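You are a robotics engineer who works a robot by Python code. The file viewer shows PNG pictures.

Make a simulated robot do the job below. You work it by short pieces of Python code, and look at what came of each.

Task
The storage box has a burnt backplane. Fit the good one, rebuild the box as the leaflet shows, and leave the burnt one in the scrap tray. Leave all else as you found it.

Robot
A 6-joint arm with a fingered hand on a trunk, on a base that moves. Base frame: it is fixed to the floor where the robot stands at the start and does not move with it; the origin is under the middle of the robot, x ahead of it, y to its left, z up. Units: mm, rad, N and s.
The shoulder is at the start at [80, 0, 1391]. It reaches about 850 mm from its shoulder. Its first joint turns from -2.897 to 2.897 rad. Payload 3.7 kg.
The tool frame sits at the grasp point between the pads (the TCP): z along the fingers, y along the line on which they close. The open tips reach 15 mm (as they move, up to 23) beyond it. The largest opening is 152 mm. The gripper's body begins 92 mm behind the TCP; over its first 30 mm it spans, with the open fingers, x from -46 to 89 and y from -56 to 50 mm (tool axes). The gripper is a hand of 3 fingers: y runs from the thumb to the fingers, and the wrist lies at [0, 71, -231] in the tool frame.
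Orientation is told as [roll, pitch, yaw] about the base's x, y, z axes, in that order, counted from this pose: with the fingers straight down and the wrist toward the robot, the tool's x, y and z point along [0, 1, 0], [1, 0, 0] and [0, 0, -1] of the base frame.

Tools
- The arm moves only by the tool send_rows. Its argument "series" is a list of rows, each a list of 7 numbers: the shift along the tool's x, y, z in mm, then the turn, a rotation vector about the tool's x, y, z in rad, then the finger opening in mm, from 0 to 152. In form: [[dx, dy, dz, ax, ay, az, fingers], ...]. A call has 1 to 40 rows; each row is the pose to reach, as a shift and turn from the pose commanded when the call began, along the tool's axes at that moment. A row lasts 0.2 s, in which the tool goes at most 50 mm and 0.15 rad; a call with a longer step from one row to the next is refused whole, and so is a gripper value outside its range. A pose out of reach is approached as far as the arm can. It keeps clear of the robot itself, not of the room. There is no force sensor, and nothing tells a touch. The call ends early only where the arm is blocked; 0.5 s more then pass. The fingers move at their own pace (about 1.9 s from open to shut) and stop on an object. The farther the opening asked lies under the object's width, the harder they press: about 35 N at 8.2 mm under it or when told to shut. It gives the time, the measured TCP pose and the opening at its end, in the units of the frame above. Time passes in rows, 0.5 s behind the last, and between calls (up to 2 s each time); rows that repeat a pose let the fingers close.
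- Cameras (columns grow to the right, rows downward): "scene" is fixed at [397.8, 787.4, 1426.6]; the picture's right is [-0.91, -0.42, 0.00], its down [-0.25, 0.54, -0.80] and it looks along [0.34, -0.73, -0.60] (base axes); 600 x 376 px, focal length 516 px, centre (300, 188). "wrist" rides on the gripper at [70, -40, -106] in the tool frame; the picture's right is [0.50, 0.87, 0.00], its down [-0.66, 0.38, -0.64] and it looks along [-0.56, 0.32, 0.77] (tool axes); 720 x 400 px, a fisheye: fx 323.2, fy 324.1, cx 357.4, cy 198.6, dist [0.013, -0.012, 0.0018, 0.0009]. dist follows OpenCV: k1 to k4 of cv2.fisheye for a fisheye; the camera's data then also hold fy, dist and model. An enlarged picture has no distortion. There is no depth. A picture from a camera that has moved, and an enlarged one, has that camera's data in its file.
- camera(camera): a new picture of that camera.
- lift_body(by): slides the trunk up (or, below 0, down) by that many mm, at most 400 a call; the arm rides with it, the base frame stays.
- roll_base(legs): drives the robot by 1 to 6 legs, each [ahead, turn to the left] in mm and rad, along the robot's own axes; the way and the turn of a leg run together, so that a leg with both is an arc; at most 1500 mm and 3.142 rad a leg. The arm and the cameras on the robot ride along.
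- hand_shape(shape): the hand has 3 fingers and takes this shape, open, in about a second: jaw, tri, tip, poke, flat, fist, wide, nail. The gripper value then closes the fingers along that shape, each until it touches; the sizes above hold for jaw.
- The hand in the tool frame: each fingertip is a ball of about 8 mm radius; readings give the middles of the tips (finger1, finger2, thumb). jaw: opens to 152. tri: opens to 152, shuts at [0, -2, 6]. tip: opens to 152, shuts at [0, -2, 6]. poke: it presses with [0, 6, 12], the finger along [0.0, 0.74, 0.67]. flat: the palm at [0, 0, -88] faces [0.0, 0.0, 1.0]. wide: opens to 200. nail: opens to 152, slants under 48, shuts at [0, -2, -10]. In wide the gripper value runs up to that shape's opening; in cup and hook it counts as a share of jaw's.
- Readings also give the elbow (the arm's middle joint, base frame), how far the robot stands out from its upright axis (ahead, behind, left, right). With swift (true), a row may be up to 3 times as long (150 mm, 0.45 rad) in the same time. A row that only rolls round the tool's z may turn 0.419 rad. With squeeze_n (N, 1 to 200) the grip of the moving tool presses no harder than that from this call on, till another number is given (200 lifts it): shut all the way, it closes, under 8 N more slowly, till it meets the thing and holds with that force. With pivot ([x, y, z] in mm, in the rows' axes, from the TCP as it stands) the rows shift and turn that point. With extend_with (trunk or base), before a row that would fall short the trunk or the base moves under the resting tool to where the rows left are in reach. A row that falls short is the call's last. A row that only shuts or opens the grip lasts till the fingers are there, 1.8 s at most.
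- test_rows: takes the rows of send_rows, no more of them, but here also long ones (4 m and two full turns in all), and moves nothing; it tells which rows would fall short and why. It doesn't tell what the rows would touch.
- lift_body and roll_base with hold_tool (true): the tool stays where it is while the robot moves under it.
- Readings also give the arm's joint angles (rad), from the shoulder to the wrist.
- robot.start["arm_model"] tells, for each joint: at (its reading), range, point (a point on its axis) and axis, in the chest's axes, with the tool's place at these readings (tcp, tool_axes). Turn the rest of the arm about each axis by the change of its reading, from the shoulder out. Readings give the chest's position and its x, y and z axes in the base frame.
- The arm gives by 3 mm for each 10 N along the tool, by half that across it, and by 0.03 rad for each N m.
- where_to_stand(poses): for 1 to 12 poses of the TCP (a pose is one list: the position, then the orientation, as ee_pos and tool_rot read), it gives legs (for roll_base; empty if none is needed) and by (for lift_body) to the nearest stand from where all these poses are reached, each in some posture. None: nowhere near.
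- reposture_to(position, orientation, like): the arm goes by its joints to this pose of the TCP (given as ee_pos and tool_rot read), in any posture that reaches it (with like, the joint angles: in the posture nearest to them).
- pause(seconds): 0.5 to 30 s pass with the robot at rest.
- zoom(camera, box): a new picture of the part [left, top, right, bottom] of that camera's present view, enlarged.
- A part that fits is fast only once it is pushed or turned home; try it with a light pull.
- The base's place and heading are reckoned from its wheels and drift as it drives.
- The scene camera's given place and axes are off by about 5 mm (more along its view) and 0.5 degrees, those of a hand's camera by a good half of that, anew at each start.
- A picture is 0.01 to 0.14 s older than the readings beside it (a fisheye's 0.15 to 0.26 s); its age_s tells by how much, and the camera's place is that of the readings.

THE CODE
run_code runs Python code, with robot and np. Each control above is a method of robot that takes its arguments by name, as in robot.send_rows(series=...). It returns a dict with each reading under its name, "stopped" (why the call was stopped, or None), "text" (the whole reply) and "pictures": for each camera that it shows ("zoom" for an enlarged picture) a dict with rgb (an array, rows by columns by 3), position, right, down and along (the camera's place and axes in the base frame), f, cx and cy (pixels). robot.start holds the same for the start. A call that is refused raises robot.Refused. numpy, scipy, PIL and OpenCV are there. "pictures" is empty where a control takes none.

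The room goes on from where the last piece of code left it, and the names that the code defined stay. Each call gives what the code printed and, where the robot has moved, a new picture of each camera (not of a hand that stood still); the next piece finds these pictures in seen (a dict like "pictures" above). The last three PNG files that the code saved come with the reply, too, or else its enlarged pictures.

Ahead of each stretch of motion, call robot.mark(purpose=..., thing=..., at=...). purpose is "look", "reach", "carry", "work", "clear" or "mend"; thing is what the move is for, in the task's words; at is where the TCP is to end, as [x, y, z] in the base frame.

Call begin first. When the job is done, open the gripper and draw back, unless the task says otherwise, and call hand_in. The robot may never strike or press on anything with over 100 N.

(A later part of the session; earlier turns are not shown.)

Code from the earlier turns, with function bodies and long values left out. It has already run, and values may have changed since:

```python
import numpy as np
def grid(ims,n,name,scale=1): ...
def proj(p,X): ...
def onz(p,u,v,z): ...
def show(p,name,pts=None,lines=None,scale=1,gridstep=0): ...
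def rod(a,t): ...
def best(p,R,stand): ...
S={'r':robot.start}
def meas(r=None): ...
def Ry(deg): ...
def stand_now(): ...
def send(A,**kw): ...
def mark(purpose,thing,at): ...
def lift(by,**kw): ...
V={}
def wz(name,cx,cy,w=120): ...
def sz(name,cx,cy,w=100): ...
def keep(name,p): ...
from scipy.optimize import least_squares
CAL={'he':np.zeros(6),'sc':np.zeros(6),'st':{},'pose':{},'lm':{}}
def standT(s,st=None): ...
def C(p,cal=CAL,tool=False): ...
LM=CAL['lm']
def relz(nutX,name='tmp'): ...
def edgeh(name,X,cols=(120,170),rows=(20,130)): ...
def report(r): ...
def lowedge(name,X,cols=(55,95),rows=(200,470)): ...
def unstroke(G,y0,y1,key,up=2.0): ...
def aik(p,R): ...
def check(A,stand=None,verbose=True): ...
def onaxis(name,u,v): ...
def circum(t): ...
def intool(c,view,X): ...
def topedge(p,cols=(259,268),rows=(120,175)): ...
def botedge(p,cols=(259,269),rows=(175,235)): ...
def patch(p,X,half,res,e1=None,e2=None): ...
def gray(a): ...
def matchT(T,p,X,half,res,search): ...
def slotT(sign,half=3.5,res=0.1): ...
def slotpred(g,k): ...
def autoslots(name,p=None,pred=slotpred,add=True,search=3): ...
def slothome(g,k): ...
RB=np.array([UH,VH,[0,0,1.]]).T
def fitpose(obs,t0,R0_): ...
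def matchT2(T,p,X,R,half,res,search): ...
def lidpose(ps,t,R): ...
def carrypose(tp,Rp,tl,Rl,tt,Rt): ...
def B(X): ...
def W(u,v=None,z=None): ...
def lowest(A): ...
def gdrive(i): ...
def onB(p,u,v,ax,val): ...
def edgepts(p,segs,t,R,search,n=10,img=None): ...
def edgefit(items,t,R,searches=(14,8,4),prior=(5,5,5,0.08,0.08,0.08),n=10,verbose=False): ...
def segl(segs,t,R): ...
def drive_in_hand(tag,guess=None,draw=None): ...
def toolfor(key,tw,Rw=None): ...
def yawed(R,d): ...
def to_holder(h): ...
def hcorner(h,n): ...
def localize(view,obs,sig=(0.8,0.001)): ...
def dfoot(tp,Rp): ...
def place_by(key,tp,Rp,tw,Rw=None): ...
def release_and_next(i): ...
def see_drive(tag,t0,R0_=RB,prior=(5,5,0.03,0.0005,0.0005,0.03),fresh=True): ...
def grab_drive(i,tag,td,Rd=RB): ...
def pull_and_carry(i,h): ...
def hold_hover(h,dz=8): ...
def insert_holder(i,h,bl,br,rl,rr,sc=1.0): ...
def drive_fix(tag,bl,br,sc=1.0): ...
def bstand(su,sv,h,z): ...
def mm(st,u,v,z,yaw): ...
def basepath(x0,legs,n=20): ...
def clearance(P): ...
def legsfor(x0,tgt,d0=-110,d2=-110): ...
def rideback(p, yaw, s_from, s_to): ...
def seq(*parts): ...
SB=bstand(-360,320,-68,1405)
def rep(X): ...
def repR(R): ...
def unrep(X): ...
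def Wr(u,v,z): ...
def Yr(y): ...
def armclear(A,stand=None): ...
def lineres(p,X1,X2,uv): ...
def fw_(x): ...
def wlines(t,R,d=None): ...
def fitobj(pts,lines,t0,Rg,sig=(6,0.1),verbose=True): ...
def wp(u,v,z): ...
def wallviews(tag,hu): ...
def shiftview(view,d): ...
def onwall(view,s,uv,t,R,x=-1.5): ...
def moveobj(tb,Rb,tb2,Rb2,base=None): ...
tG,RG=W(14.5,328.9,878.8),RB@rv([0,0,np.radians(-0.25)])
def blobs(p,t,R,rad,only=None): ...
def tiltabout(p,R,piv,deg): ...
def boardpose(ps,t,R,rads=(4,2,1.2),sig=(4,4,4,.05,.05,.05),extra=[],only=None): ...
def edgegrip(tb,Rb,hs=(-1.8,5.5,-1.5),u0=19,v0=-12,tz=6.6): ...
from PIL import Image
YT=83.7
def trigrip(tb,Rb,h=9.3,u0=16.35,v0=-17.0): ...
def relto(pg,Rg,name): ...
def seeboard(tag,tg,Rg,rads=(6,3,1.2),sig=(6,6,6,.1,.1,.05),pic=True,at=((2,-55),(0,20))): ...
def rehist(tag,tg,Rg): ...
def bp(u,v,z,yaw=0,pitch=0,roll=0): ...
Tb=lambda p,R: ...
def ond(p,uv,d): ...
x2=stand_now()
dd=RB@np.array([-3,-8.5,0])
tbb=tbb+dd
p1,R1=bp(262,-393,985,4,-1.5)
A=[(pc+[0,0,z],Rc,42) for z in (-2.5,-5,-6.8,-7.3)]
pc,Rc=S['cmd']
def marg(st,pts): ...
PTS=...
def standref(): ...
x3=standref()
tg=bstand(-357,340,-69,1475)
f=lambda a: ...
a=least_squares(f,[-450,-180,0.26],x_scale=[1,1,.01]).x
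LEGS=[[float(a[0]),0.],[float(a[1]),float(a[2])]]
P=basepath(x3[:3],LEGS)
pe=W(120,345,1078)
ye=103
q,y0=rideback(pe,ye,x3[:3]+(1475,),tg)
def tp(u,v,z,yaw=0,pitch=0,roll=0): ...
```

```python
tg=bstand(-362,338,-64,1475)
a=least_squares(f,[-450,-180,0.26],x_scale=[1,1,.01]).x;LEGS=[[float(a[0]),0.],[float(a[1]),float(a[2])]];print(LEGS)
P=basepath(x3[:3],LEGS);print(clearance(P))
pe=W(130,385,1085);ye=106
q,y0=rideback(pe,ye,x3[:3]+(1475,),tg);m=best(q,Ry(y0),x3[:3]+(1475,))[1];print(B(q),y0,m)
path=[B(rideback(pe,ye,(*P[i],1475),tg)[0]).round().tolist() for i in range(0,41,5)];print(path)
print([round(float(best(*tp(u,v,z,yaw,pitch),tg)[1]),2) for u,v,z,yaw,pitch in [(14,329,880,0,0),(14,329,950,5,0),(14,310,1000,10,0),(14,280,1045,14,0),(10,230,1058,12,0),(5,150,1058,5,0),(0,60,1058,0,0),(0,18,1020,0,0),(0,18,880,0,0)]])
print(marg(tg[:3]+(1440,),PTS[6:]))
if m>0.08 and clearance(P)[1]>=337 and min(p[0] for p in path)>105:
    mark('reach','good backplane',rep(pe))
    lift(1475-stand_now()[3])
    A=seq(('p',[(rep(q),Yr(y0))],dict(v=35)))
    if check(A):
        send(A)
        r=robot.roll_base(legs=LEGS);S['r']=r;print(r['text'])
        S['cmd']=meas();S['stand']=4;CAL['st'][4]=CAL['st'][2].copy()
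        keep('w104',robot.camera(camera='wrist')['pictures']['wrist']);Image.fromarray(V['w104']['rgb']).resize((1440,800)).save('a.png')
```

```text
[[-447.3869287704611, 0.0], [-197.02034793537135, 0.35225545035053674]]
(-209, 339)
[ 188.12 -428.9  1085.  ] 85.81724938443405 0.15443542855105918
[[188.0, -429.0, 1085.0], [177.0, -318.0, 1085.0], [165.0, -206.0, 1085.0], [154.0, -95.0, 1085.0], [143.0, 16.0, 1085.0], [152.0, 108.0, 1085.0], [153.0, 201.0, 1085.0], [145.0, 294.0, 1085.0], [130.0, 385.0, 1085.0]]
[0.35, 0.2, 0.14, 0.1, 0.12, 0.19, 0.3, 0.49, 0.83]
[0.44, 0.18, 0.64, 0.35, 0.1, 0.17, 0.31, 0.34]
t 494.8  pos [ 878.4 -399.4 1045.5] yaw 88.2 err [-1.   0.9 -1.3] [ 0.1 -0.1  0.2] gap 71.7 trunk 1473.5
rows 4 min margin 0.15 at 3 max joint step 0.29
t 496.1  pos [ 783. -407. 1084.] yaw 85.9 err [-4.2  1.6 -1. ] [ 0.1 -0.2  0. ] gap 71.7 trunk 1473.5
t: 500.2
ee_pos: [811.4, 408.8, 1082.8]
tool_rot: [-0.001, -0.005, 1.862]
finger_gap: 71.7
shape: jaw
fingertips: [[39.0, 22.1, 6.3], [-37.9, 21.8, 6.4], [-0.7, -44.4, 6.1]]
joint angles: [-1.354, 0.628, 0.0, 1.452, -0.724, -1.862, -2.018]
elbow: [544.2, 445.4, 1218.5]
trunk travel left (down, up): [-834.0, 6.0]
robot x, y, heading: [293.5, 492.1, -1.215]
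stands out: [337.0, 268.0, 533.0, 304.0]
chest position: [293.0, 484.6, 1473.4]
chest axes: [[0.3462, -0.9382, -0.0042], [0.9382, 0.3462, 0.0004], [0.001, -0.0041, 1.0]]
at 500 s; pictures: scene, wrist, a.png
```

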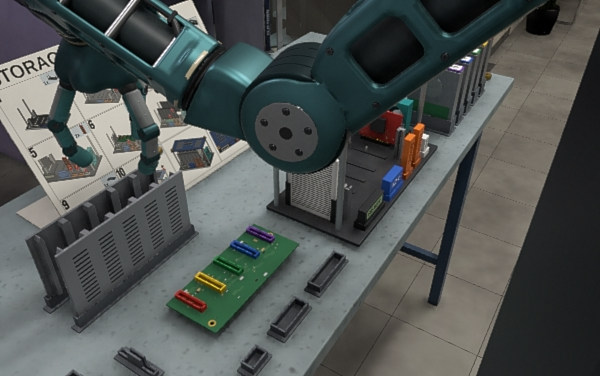

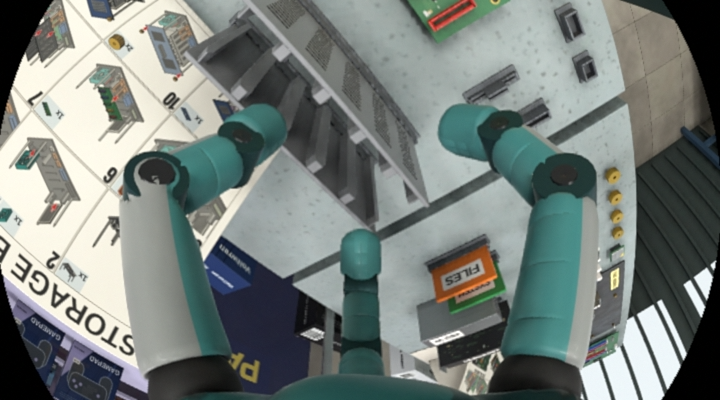

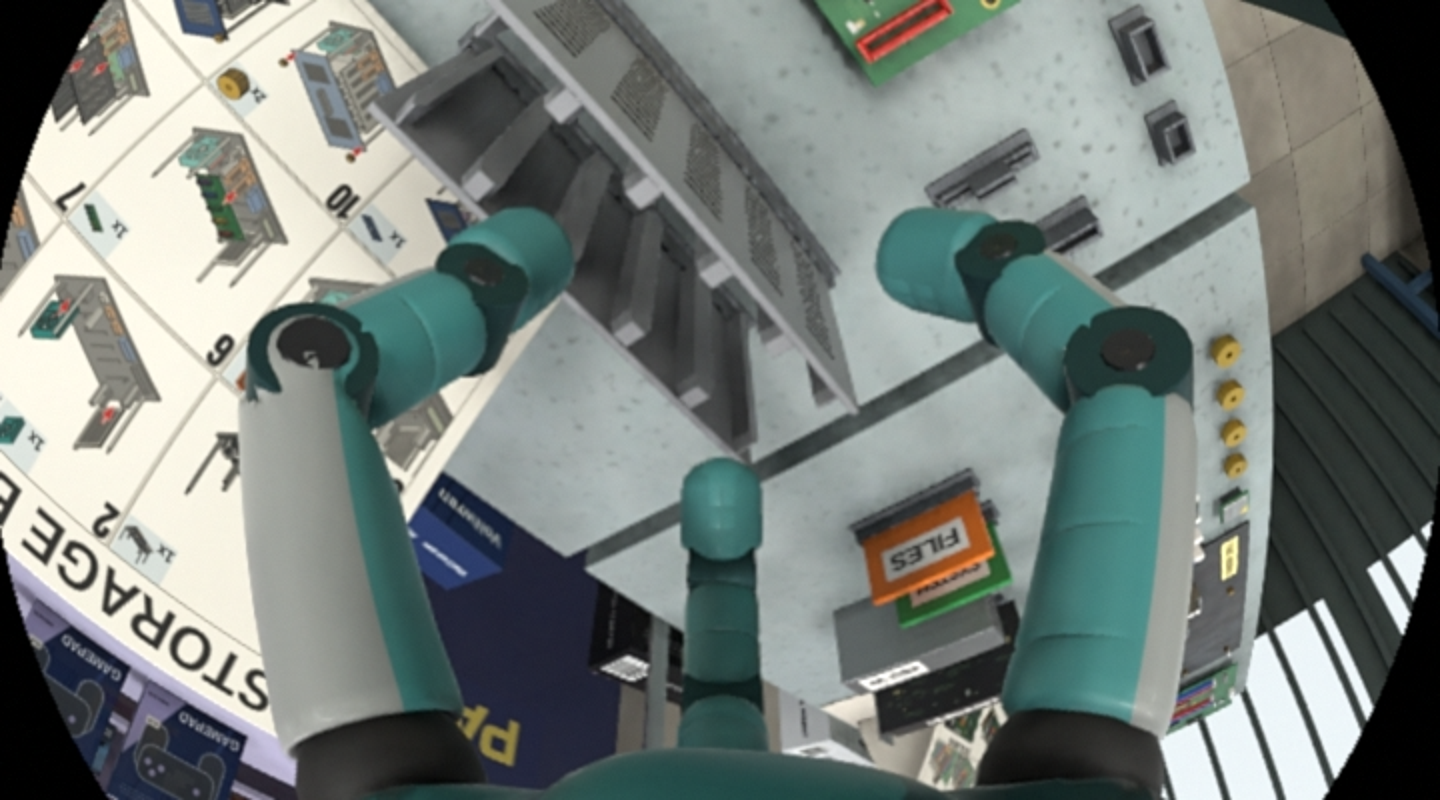

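```python
c=C('w104')
print('near wall L top',B(onz(c,857/2,410/2,988)).round(1),'far wall L top',B(onz(c,752/2,458/2,988)).round(1),'far wall R top',B(onz(c,372/2,104/2,988)).round(1),'board corner',B(onz(c,876/2,85/2,878.8)).round(1))
print('expect',(139.5-1.5,507.7),(199.5,507.7),(199.5,291.1),B(tG+RB@np.array([43.6,98.8,0])).round(1))
r=robot.camera(camera='wrist');print(r['text'])
```

```text
near wall L top [136.3 505.6 988. ] far wall L top [188.1 502.  988. ] far wall R top [194.4 292.3 988. ] board corner [ 55.7 427.8 878.8]
expect (138.0, 507.7) (199.5, 507.7) (199.5, 291.1) [ 58.1 427.7 878.8]
taken
at 500 s; pictures: none, as the robot has not moved
```

```python
dd=RB@np.array([2.3,0,0]);CAL['st'][4]=CAL['st'][2]+np.array([dd[0],dd[1],0])
RG=RB@rod([0,0,1],np.radians(-0.25))
pg,Rg=trigrip(tG,RG,h=26)
p1,R1=rep(pg),repR(Rg)
A=seq(('p',[(Wr(60,335,1045),Yr(98)),(Wr(33,314,975),Yr(88)),(p1+[0,0,0.4],R1)],dict(v=36,blend=0.8)),('p',[(p1,R1)]))
ok=check(A);print(armclear(A));print([B(unrep(p)).round().tolist() for p,R,g in A])
mark('reach','good backplane',p1)
if ok:
    send(A)
    tb,Rb=seeboard('105',tG,RG,rads=(7,4,2,1.2))
```

```text
rows 10 min margin 0.10 at 2 max joint step 0.11
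(232, 9, (-60.5, 161.6, 1050), [-232.0, 354.0, 1156.0])
[[118.0, 386.0, 1077.0], [99.0, 369.0, 1066.0], [76.0, 349.0, 1053.0], [58.0, 334.0, 1034.0], [45.0, 323.0, 1006.0], [36.0, 316.0, 976.0], [32.0, 313.0, 944.0], [31.0, 312.0, 921.0], [31.0, 312.0, 911.0], [31.0, 312.0, 911.0]]
t 502.6  pos [704.9 340.2 912.9] yaw 83.2 err [-0.6  3.2  1.8] [-0.2 -0.  -0.3] gap 71.7 trunk 1473.6
board [ 14.7 332.9 879. ] [-0.12  0.22  0.29] n 21 rms mm 0.05
tcp [ 29.6 315.  912.5] rel [ 14.7 -18.1  33.5] tips [[-24.0, 4.5, 27.0], [52.9, 3.2, 27.3], [14.8, -62.5, 27.4]]
HL [-16.3 424.  878.9] HR [ 21.4 241.7 879.2]
at 503 s; pictures: scene, wrist, a.png
```

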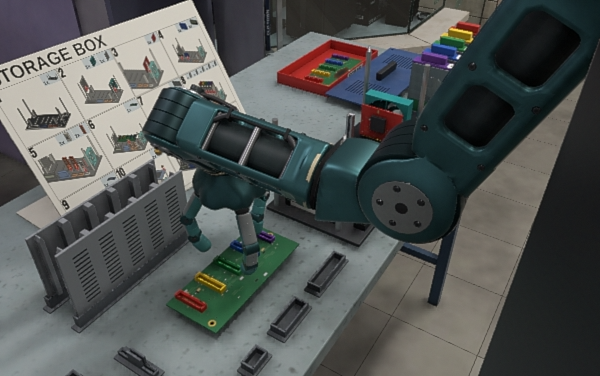

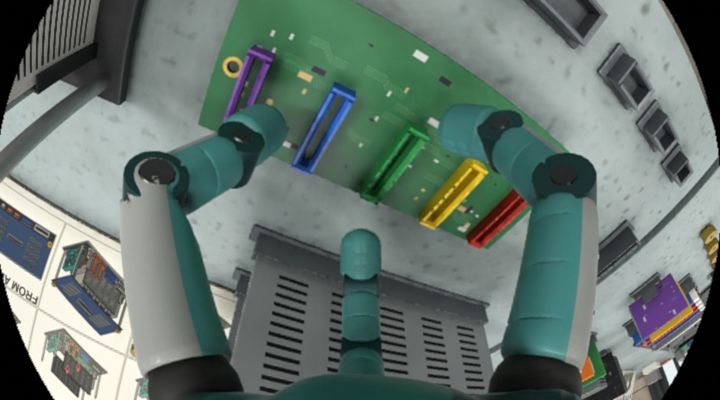

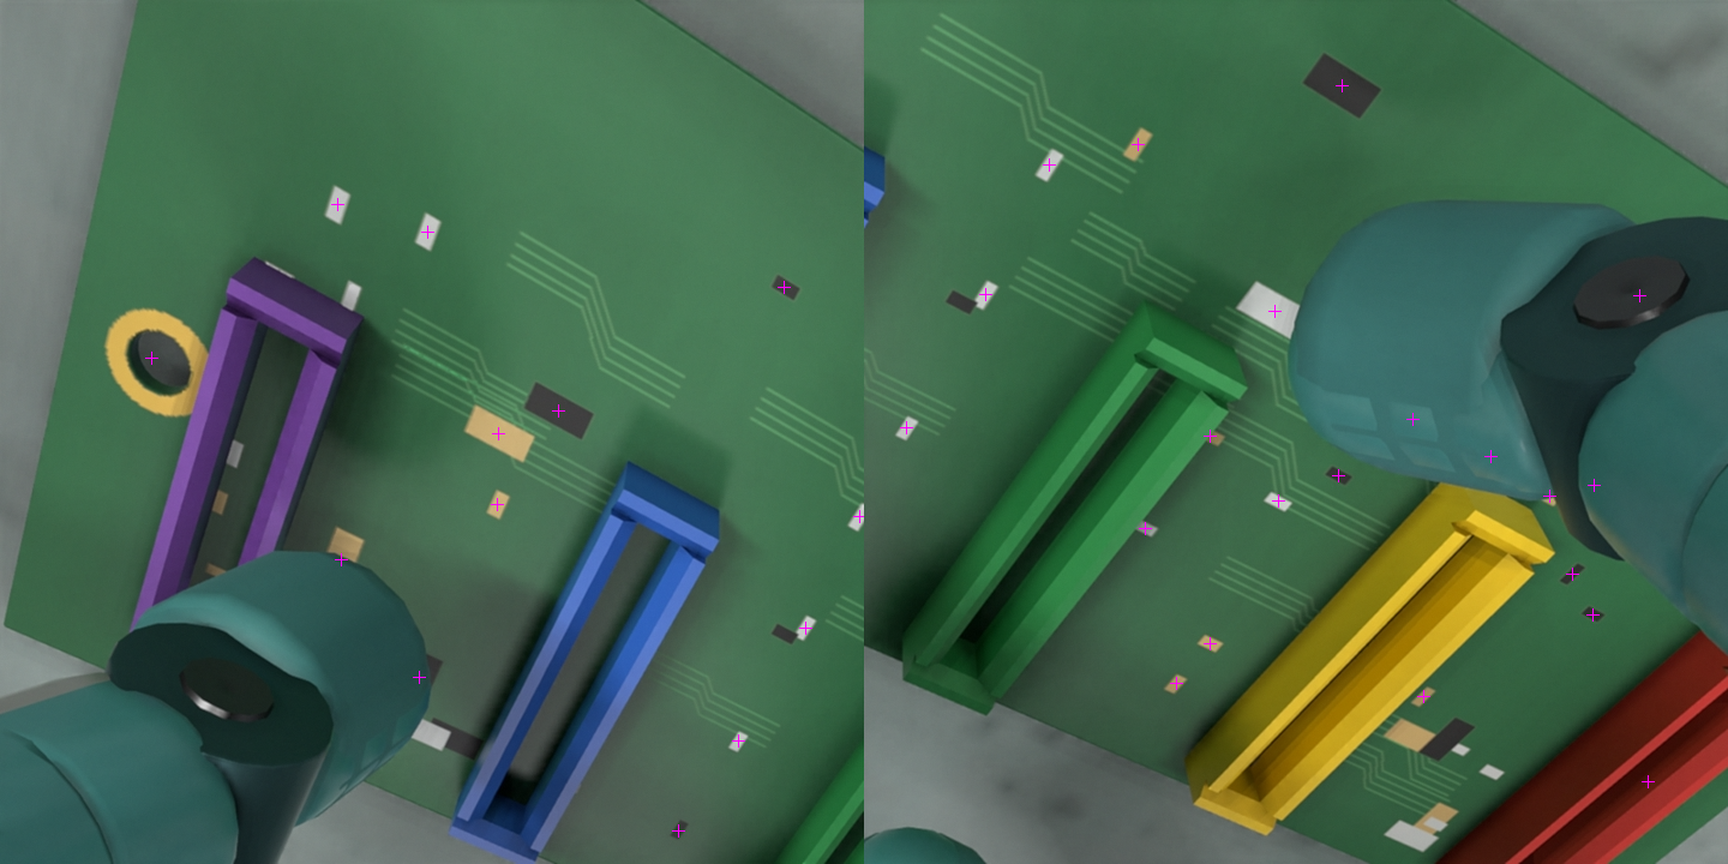

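```python
Rb2=Rb@rod([1,0,0],np.radians(0.6))
pg,Rg=trigrip(tb,Rb2,h=8.0,u0=16.3,v0=-17.0)
p1,R1=relto(pg,Rg,'w105a')
print((p1-S['cmd'][0]).round(1))
mark('reach','good backplane',p1)
dn=R1[:,2]
A=seq(('p',[(p1,R1,72)],dict(v=6)))+[(p1,R1,68),(p1+0.3*dn,R1,63),(p1+0.6*dn,R1,58),(p1+0.9*dn,R1,52),(p1+1.1*dn,R1,46),(p1+1.2*dn,R1,42),(p1+1.3*dn,R1,42)]
send(A,squeeze_n=13);print(S['r']['fingertips'])
tb,Rb=seeboard('106',tb,Rb,rads=(5,2,1.2))
```

```text
[  1.6   0.8 -19.4]
t 506.4  pos [706.6 340.5 893.6] yaw 84.3 err [-0.6  2.7  3.2] [-0.3 -0.2  0. ] gap 54.3 trunk 1474.1
[[29.2, 16.8, 4.5], [-31.4, 18.5, 5.7], [0.4, -31.2, 4.9]]
board [ 15.  333.4 879.1] [-0.01  0.18  0.06] n 20 rms mm 0.05
tcp [ 31.6 315.2 893.2] rel [ 16.5 -18.2  14.1] tips [[-12.8, -1.6, 9.7], [47.8, 0.6, 8.6], [16.4, -49.4, 9.1]]
HL [-15.6 424.6 879.2] HR [ 21.3 242.1 879.1]
at 506 s; pictures: scene, wrist, a.png
```

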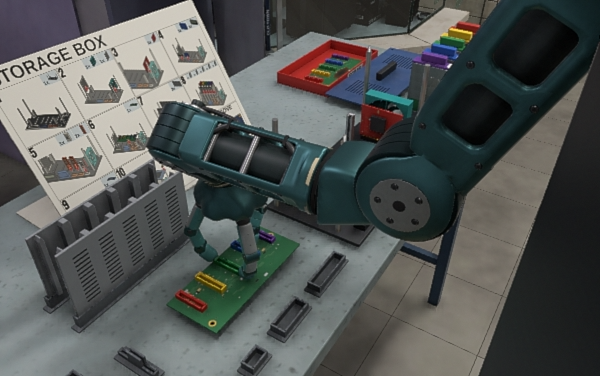

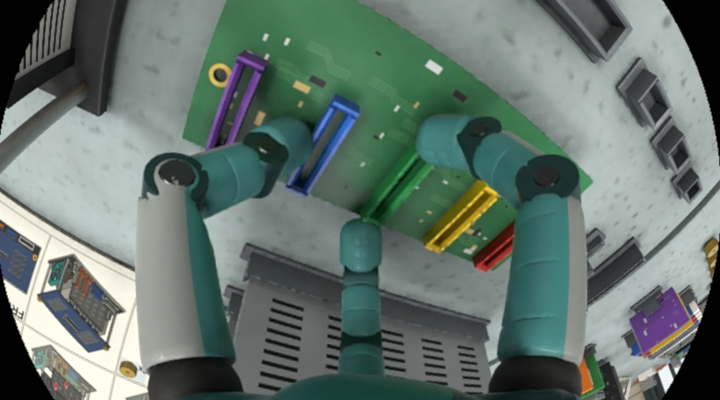

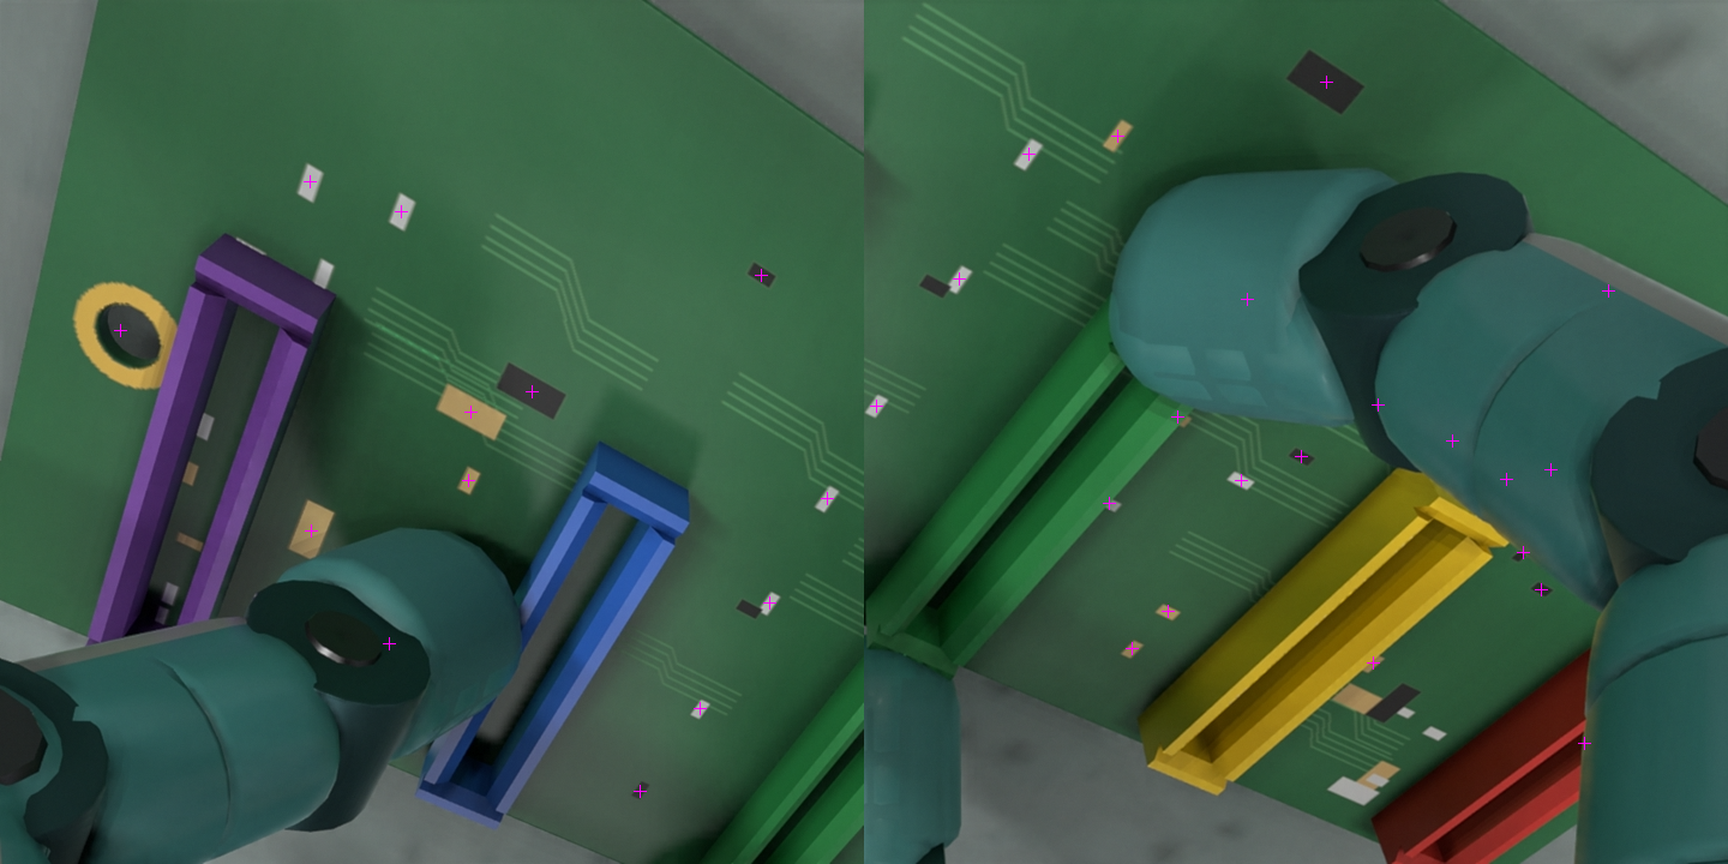

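```python
pc,Rc=S['cmd']
mark('carry','good backplane',pc+[0,0,12])
A=[(pc+[0,0,z],Rc,42) for z in (2,4.5,7.5,10.5,12.7,13)]
send(A);print(S['r']['fingertips'])
tb,Rb=seeboard('107',tb+[0,0,5],Rb,rads=(7,4,2,1.2))
```

```text
t 508.1  pos [705.8 341.5 905.9] yaw 84.3 err [-1.4  3.7  2.5] [-0.3 -0.1  0. ] gap 49.3 trunk 1474.5
[[27.8, 16.4, 5.2], [-27.2, 16.0, 5.4], [-0.1, -24.6, 2.7]]
board [ 14.  335.1 886. ] [ 1.71 -0.51  0.33] n 21 rms mm 0.04
tcp [ 30.6 316.1 905.6] rel [ 16.7 -18.6  20. ] tips [[-11.3, -2.5, 14.7], [43.7, -2.6, 13.8], [16.9, -43.3, 17.9]]
HL [-17.  426.2 888.5] HR [ 20.8 243.9 883.4]
at 509 s; pictures: scene, wrist, a.png
```

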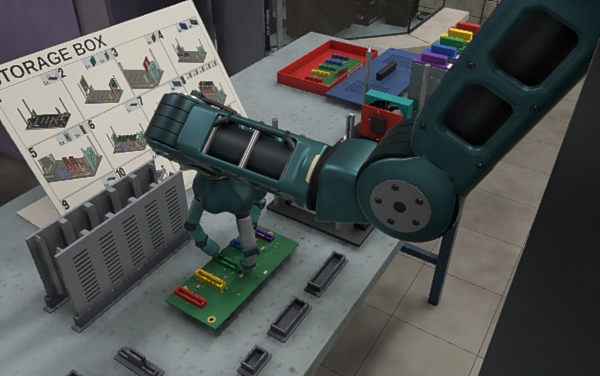

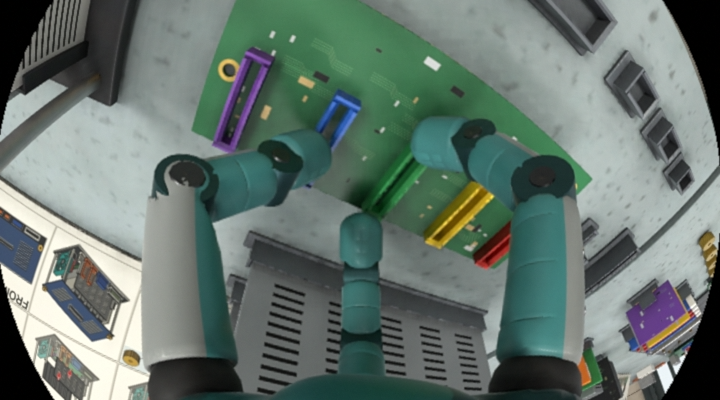

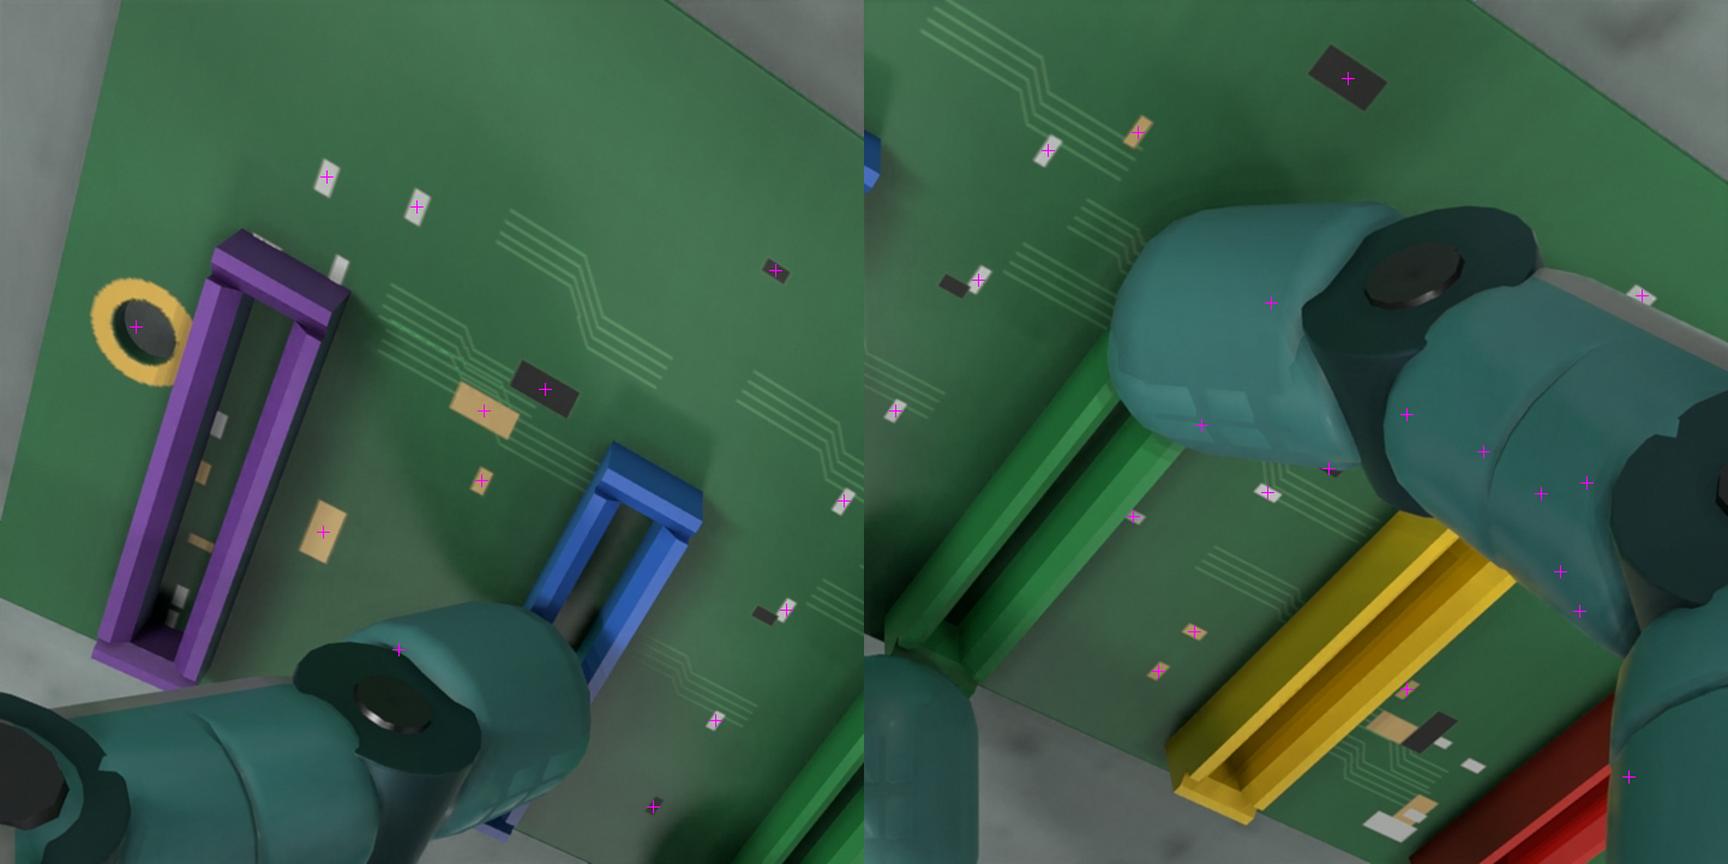

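```python
base0=(S['cmd'][0].copy(),S['cmd'][1].copy());tbb,Rbb=tb.copy(),Rb.copy()
A=seq(('p',[bp(14,334,925,3,-0.5,1.0)],dict(v=14)))
A+=[(A[-1][0]+[0,0,0.3],A[-1][1],42)]
check(A);send(A);print(S['r']['fingertips'])
tb,Rb=seeboard('108',W(14,334,925),RB@rod([0,0,1],np.radians(3))@rod([1,0,0],np.radians(1)),rads=(7,4,2,1.2),pic=False)
c=C('w108')
for n,X in [('L',W(60.5,161.6,871)),('P',W(60.5,161.6,1038))]: print(n,proj(c,X))
Image.fromarray(V['w108']['rgb']).resize((1440,800)).save('a.png')
```

```text
rows 5 min margin 0.26 at 4 max joint step 0.06
t 511.7  pos [706.5 339.2 946. ] yaw 86.7 err [-1.7  1.6  3. ] [-0.5  0.1 -0.2] gap 49.1 trunk 1474.5
[[27.8, 16.4, 5.2], [-27.2, 16.0, 5.4], [0.3, -23.3, 2.2]]
board [ 14.4 332.6 925.9] [ 1.53 -0.04  2.69] n 20 rms mm 0.05
tcp [ 31.8 314.4 945.7] rel [ 16.6 -18.5  20.3] tips [[-11.3, -2.4, 14.7], [43.7, -2.5, 14.1], [16.4, -41.8, 18.9]]
HL [-20.4 422.3 928.3] HR [ 24.9 241.7 923.5]
L [134.75  41.18]
P [-92.98 220.65]
at 512 s; pictures: scene, wrist, a.png
```

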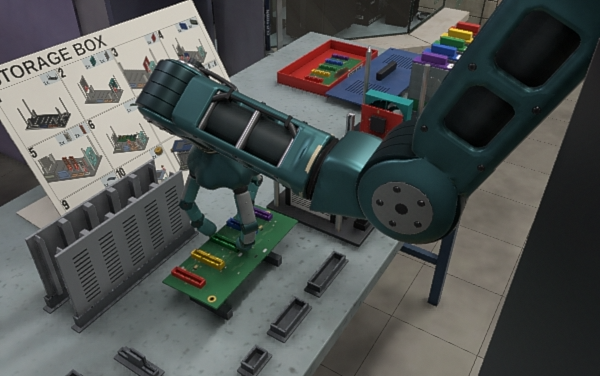

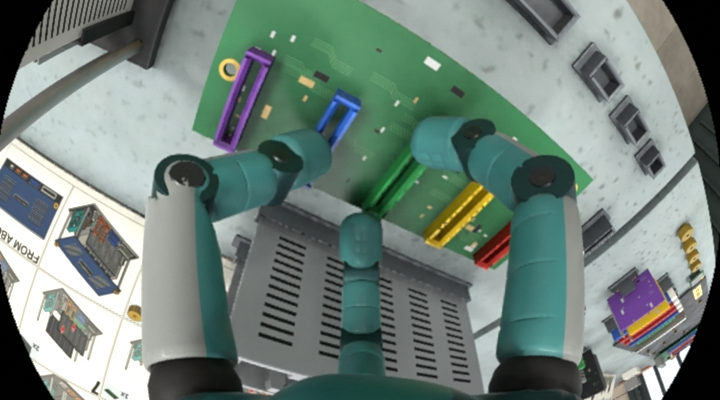

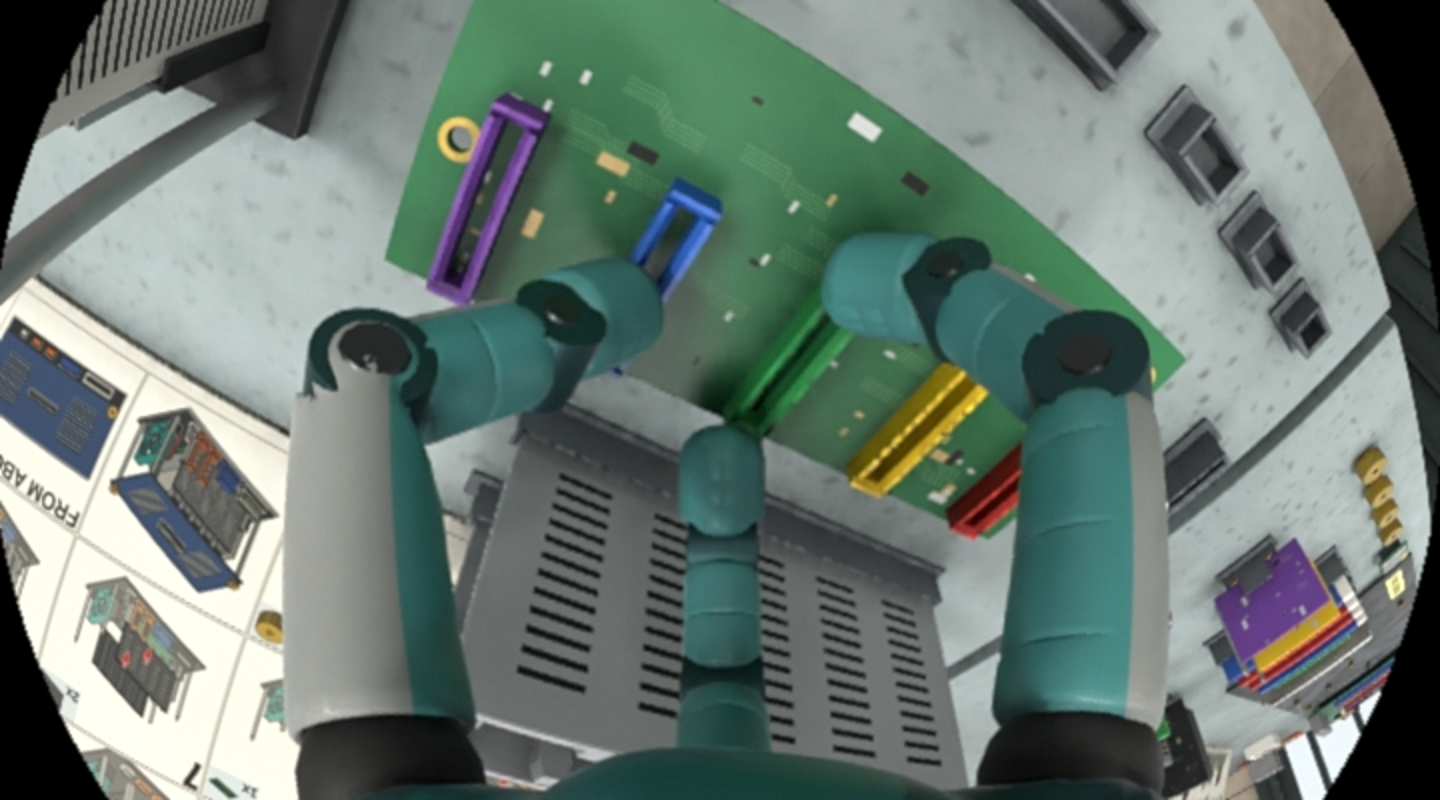

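```python
def restand(Xm,Xt,dyaw,s=None):
    # change the stand's offset so that the measured point Xm (ref frame) becomes Xt, turning by dyaw
    s=s or S['stand'];x=rep(Xm);a=CAL['st'][s].copy();a[2]+=np.radians(dyaw);CAL['st'][s]=a
    a[:2]+=(Xt-unrep(x))[:2];CAL['st'][s]=a
xb,Rxb=rep(tb),repR(Rb)
restand(W(14.85,333.15,879),tG,-0.4)
tbb=unrep(xb);Rbb=standT(4)[0]@Rxb;base0=(S['cmd'][0].copy(),S['cmd'][1].copy())
print(B(tbb),CAL['st'][4])
w=[bp(14,322,985,9,-0.5,0.8),bp(12,292,1045,14,-0.5,0.5),bp(8,235,1064,12,0,0),bp(3,150,1064,4,0,0),bp(0,70,1062,0),bp(0,24,1030,-0.3),bp(-0.3,18.5,990,-0.3),bp(-0.3,18.5,948,-0.3)]
A=seq(('p',w,dict(v=22,w=0.06,blend=0.8)))
A+=[(A[-1][0]+[0,0,-0.3],A[-1][1],42)]
ok=check(A);print(armclear(A))
def bpose(p,R):
    Rz=standT(S['stand'])[0];D=Rz@R@base0[1].T@Rz.T
    return unrep(p)+D@(tbb-unrep(base0[0])),D@Rbb
for p,R,g in A:
    t_,R_=bpose(p,R);print(B(t_).round(),[B(t_+R_@np.array([a_,b_,-2.3])).round().tolist() for a_,b_ in ((43.6,-99),(-43.6,99))])
```

```text
[ 14.   328.33 925.89] [-2.9  -2.48 -0.01]
rows 26 min margin 0.11 at 6 max joint step 0.08
(148, 25, (-60.5, 161.6, 1050), [-196.0, 229.0, 1198.0])
[ 14. 327. 935.] [[63.0, 231.0, 931.0], [-35.0, 424.0, 935.0]]
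[ 14. 325. 953.] [[67.0, 231.0, 949.0], [-39.0, 420.0, 953.0]]
[ 14. 323. 974.] [[71.0, 231.0, 971.0], [-43.0, 415.0, 973.0]]
[ 14. 317. 994.] [[73.0, 227.0, 991.0], [-46.0, 407.0, 993.0]]
[  13.  308. 1014.] [[75.0, 219.0, 1011.0], [-49.0, 396.0, 1012.0]]
[  12.  298. 1033.] [[77.0, 211.0, 1030.0], [-52.0, 385.0, 1031.0]]
[  11.  284. 1046.] [[77.0, 198.0, 1044.0], [-54.0, 370.0, 1045.0]]
[  10.  265. 1054.] [[75.0, 178.0, 1052.0], [-55.0, 351.0, 1052.0]]
[   9.  245. 1060.] [[72.0, 157.0, 1058.0], [-55.0, 332.0, 1058.0]]
[   7.  225. 1064.] [[69.0, 136.0, 1061.0], [-54.0, 314.0, 1061.0]]
[   6.  204. 1064.] [[65.0, 113.0, 1062.0], [-53.0, 295.0, 1062.0]]
[   5.  184. 1064.] [[61.0, 91.0, 1062.0], [-51.0, 277.0, 1062.0]]
[   4.  163. 1064.] [[56.0, 69.0, 1062.0], [-49.0, 258.0, 1062.0]]
[   3.  143. 1064.] [[53.0, 47.0, 1061.0], [-47.0, 239.0, 1061.0]]
[   2.  122. 1063.] [[50.0, 25.0, 1061.0], [-46.0, 219.0, 1061.0]]
[   1.  101. 1063.] [[47.0, 3.0, 1060.0], [-45.0, 199.0, 1060.0]]
[   0.   80. 1062.] [[45.0, -18.0, 1059.0], [-44.0, 179.0, 1059.0]]
[   0.   61. 1055.] [[44.0, -38.0, 1053.0], [-44.0, 160.0, 1053.0]]
[  -0.   44. 1044.] [[43.0, -56.0, 1041.0], [-43.0, 143.0, 1041.0]]
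[  -0.   29. 1030.] [[43.0, -71.0, 1028.0], [-43.0, 128.0, 1028.0]]
[  -0.   21. 1012.] [[43.0, -78.0, 1009.0], [-43.0, 121.0, 1009.0]]
[ -0.  19. 990.] [[43.0, -80.0, 988.0], [-43.0, 118.0, 988.0]]
[ -0.  19. 969.] [[43.0, -81.0, 967.0], [-43.0, 118.0, 967.0]]
[ -0.  19. 954.] [[43.0, -81.0, 952.0], [-43.0, 118.0, 952.0]]
[ -0.  19. 948.] [[43.0, -81.0, 946.0], [-43.0, 118.0, 946.0]]
[ -0.  19. 948.] [[43.0, -81.0, 945.0], [-43.0, 118.0, 945.0]]
at 512 s; pictures: none, as the robot has not moved
```

```python
mark('carry','good backplane',A[-1][0])
send(A);print(S['r']['fingertips'])
tb,Rb=seeboard('109',*bpose(*A[-1][:2]),rads=(8,4,2,1.2),pic=False)
c=C('w109')
GP=[W(47.5,-80.3,933.4),W(47.5,118.9,933.4),W(-47.5,118.9,933.4),W(-47.5,-80.3,933.4)]
ims=[]
for i,X in enumerate(GP[:3]):
    x,y=proj(c,X);print(x,y);wz('w109g%d'%i,x,y,70);ims.append(show(C('w109g%d'%i),None,[X]))
grid(ims,3,'a.png',0.9)
print({k:B(v).round(1).tolist() for k,v in LM.items()})
```

```text
t 517.6  pos [657.3  34.1 966.6] yaw 84.4 err [-4.   3.5  1.3] [-0.  -0.2  0.1] gap 49.1 trunk 1474.5
[[27.8, 16.4, 5.2], [-27.2, 16.0, 5.4], [0.3, -23.3, 2.2]]
board [ -2.7  19.5 946. ] [ 1.53 -0.16 -0.04] n 20 rms mm 0.05
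tcp [ 13.6   0.9 966.5] rel [ 16.4 -18.1  20.9] tips [[-11.5, -2.2, 15.0], [43.5, -2.3, 14.5], [16.2, -41.5, 20.0]]
HL [-33.1 110.8 948.3] HR [  3.5 -71.8 943.6]
197.99342395756037 128.24194679107922
481.1244369523408 260.73228317289954
582.5675489302181 166.961065677964
{'L0': [-41.8, 134.6, 1042.1], 'L1': [-34.3, 134.6, 1042.2], 'L2': [-26.9, 134.7, 1042.3], 'L3': [-19.4, 134.7, 1042.3], 'L4': [-11.9, 134.7, 1042.3], 'L5': [-4.4, 134.8, 1042.4], 'L6': [3.1, 134.8, 1042.4], 'L7': [10.6, 134.8, 1042.4], 'L8': [18.0, 134.8, 1042.4], 'L9': [25.5, 135.0, 1042.4], 'R0': [-41.8, 64.9, 1042.2], 'R1': [-34.3, 64.9, 1042.3], 'R2': [-26.8, 64.9, 1042.3], 'R3': [-19.3, 64.9, 1042.3], 'R4': [-11.8, 65.0, 1042.3], 'R5': [-4.3, 65.0, 1042.3], 'R6': [3.1, 65.0, 1042.3], 'R7': [10.7, 64.9, 1042.2], 'R8': [18.2, 64.9, 1042.3], 'bBR': [57.4, 230.6, 879.1], 'bFR': [-29.1, 229.5, 878.0], 'cb': [-19.4, 327.4, 878.7], 'cs1': [-1.8, 249.6, 878.8], 'cs2': [-3.8, 257.7, 878.7], 'ct': [31.6, 261.0, 878.7], 'cw': [-23.2, 311.0, 878.8], 'cw2': [1.0, 335.7, 878.8], 'cw3': [-17.7, 366.1, 878.7], 'h1BL': [-77.5, 293.2, 861.5], 'h1FL': [-103.5, 292.6, 861.4], 'h1FR': [-103.6, 205.2, 861.9], 'lidFL': [-72.3, 174.2, 1041.4], 'nutL': [-60.6, 161.7, 1056.9], 'plFL': [-104.2, 173.0, 871.0], 'H4BL': [4.5, -408.7, 893.8], 'H4BR': [4.5, -441.8, 894.0], 'H5BL': [4.6, -463.5, 893.7], 'H5BR': [4.5, -496.7, 893.6], 'H5FL': [-103.9, -463.9, 893.7], 'H5FR': [-104.0, -497.0, 893.6], 'H1FR': [-104.0, -276.9, 894.0], 'H2BL': [4.1, -299.0, 893.5], 'H2BR': [4.1, -332.1, 893.8], 'H2FL': [-103.9, -298.9, 893.6], 'H2FR': [-103.7, -332.0, 893.9], 'H3FL': [-103.7, -353.9, 893.8], 'H3FR': [-103.7, -387.0, 894.0], 'M0': [-41.4, -65.6, 1042.1], 'M1': [-34.0, -65.5, 1042.2], 'M10': [33.6, -65.4, 1042.1], 'M11': [41.1, -65.4, 1042.2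], 'M2': [-26.5, -65.4, 1042.2], 'M3': [-19.0, -65.4, 1042.2], 'M4': [-11.5, -65.4, 1042.2], 'M5': [-4.0, -65.4, 1042.2], 'Q0': [-41.4, -135.2, 1042.2], 'Q1': [-33.9, -135.2, 1042.2], 'Q10': [33.9, -135.4, 1042.3], 'Q11': [41.1, -135.1, 1042.2], 'Q2': [-26.4, -135.2, 1042.2], 'Q3': [-18.9, -135.4, 1042.2], 'Q9': [26.4, -135.4, 1042.3], 'nutR': [59.9, -162.3, 1057.0], 'N1': [-88.5, -568.9, 874.8], 'M8': [18.6, -65.4, 1042.2], 'M9': [26.2, -65.4, 1042.2], 'Q4': [-11.2, -135.7, 1042.0], 'Q5': [-3.7, -135.7, 1042.0], 'Q6': [3.8, -135.7, 1042.0], 'Q7': [11.3, -135.7, 1042.0], 'Q8': [18.8, -135.7, 1042.0], 'R10': [33.2, 65.0, 1042.3], 'R11': [40.7, 65.0, 1042.3], 'R9': [25.7, 65.0, 1042.3], 'lidBR': [72.3, -176.0, 1041.3], 'studR': [60.3, -162.8, 1049.6], 'H3BR': [4.3, -387.1, 894.0], 'H4FL': [-103.9, -408.8, 893.9], 'd3FL': [-47.9, 30.0, 1019.7], 'd3FR': [-47.4, 9.9, 1019.9], 'd4FL': [-47.7, -10.0, 1019.7], 'd4FR': [-47.4, -30.6, 1019.9], 'd5BR': [-21.0, -69.3, 1020.0], 'd5FL': [-47.4, -49.6, 1020.0], 'd5FR': [-47.3, -70.3, 1019.8], 'd1BR': [-21.3, 89.3, 1019.6], 'd1FR': [-47.4, 89.3, 1019.6], 'd2BL': [-21.3, 69.4, 1019.5], 'd2BR': [-21.3, 49.4, 1019.5], 'd2FL': [-47.5, 69.5, 1019.2], 'd2FR': [-47.3, 49.3, 1019.7], 'studL': [-60.4, 161.3, 1049.8], 'fLB': [204.7, 512.2, 881.1], 'fLF': [194.5, 512.0, 880.9], 'fwL': [-52.5, 127.3, 996.1], 'g1': [47.7, 275.6, 879.3], 'g10': [13.1, 353.6, 878.6], 'g2': [41.1, 273.7, 878.6], 'g3': [45.6, 310.5, 878.6], 'g4': [30.6, 310.7, 878.7], 'g5': [45.4, 355.7, 878.5], 'g6': [38.4, 355.5, 878.6], 'g7': [18.9, 350.1, 878.6], 'g8': [17.5, 273.6, 878.7], 'g9': [13.7, 310.1, 878.6], 'gBL': [58.2, 429.2, 878.0], 'nLB': [144.7, 512.2, 880.9], 'nLF': [134.4, 512.0, 880.9], 'nRB': [145.0, 286.8, 881.3], 'nRF': [134.4, 287.2, 881.5], 'pinL': [-30.0, 109.3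, 886.4], 'postBL': [59.5, 161.3, 1038.0], 'rb0': [45.5, -0.8, 995.4], 'rb40': [45.5, 39.3, 995.7], 'rbm40': [45.5, -40.8, 995.6], 'x10': [-2.3, 43.7, 876.9], 'x3': [30.3, 0.2, 876.8], 'x4': [15.1, 0.4, 877.0], 'x5': [30.1, 45.6, 877.3], 'x6': [23.0, 45.5, 877.3], 'x7': [3.5, 40.0, 877.3], 'x9': [-1.8, -0.2, 877.1]}
at 519 s; pictures: scene, wrist, a.png
```

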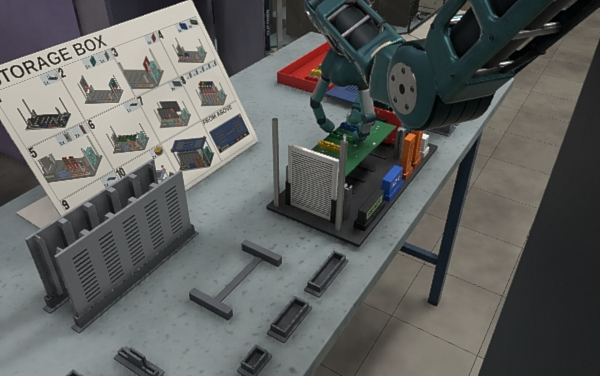

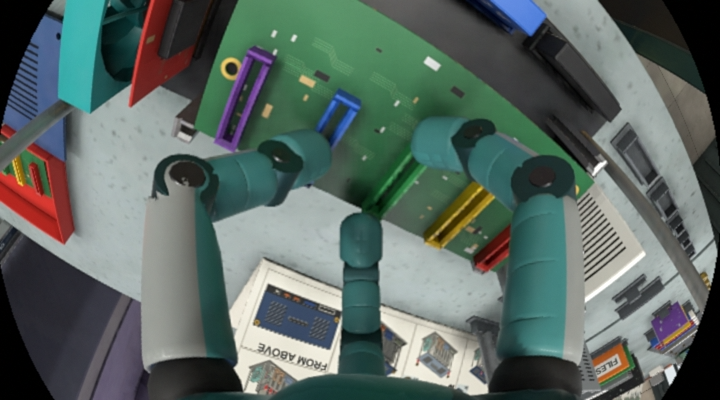

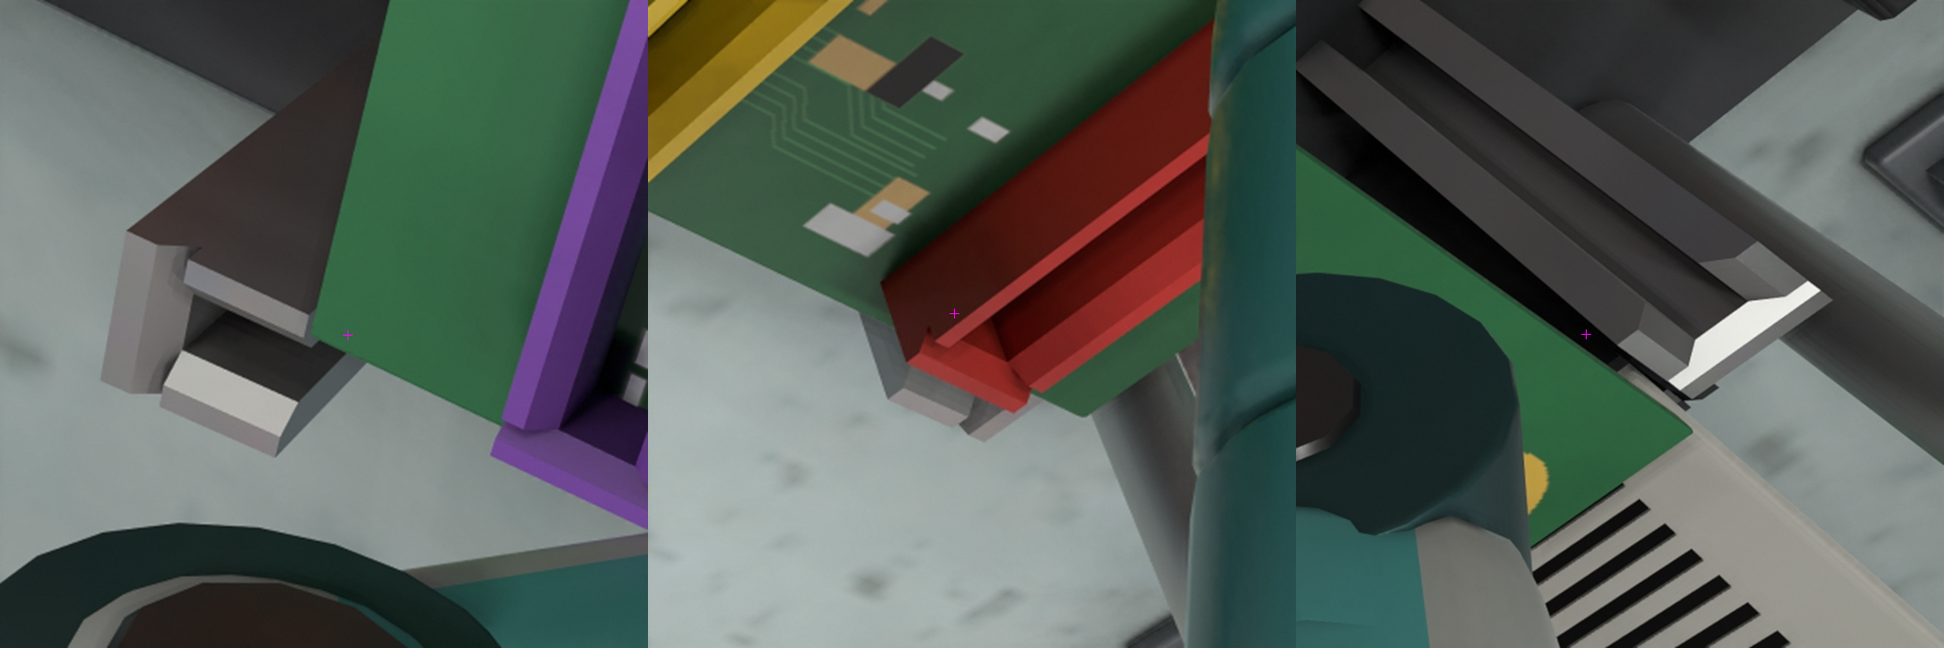

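```python
k=1/0.9
g0,g2=C('w109g0'),C('w109g2')
for nm,c,pts in [('BR',g0,[(311,315),(187,259),(276,457),(160,405),(127,232),(102,381)]),('FL',g2,[(1618-1296,360),(1759-1296,242),(1832-1296,299),(1685-1296,398)])]:
    print(nm,[B(onz(c,x*k,y*k,933.4))[:2].round(1).tolist() for x,y in pts])
ims=[]
for tag in ('w97','w109'):
    c=C(tag)
    for X in (GP[0]+RB@np.array([5,-6,0]),GP[2]+RB@np.array([-5,6,0])):
        x,y=proj(c,X).round().astype(int);im=V[tag]['rgb'][y-35:y+35,x-35:x+35];print(tag,x-35,y-35)
        ims.append(np.array(Image.fromarray(im).resize((700,700),Image.BICUBIC)))
grid(ims,2,'a.png')
x,y=proj(C('w97a'),W(5.4,-73,886));print(x,y)
Image.fromarray(V['w97a']['rgb'][170:310,60:200]).resize((840,840),Image.BICUBIC).save('b.png')
```

```text
BR [[47.2, -82.8], [47.4, -91.1], [60.4, -82.9], [60.3, -91.0], [47.5, -95.0], [60.5, -94.9]]
FL [[-47.3, 124.2], [-61.4, 122.7], [-61.5, 134.4], [-48.0, 133.9]]
w97 89 163
w97 611 176
w109 152 96
w109 557 131
146.7684320391554 228.13486633753752
at 519 s; pictures: a.png, b.png
```

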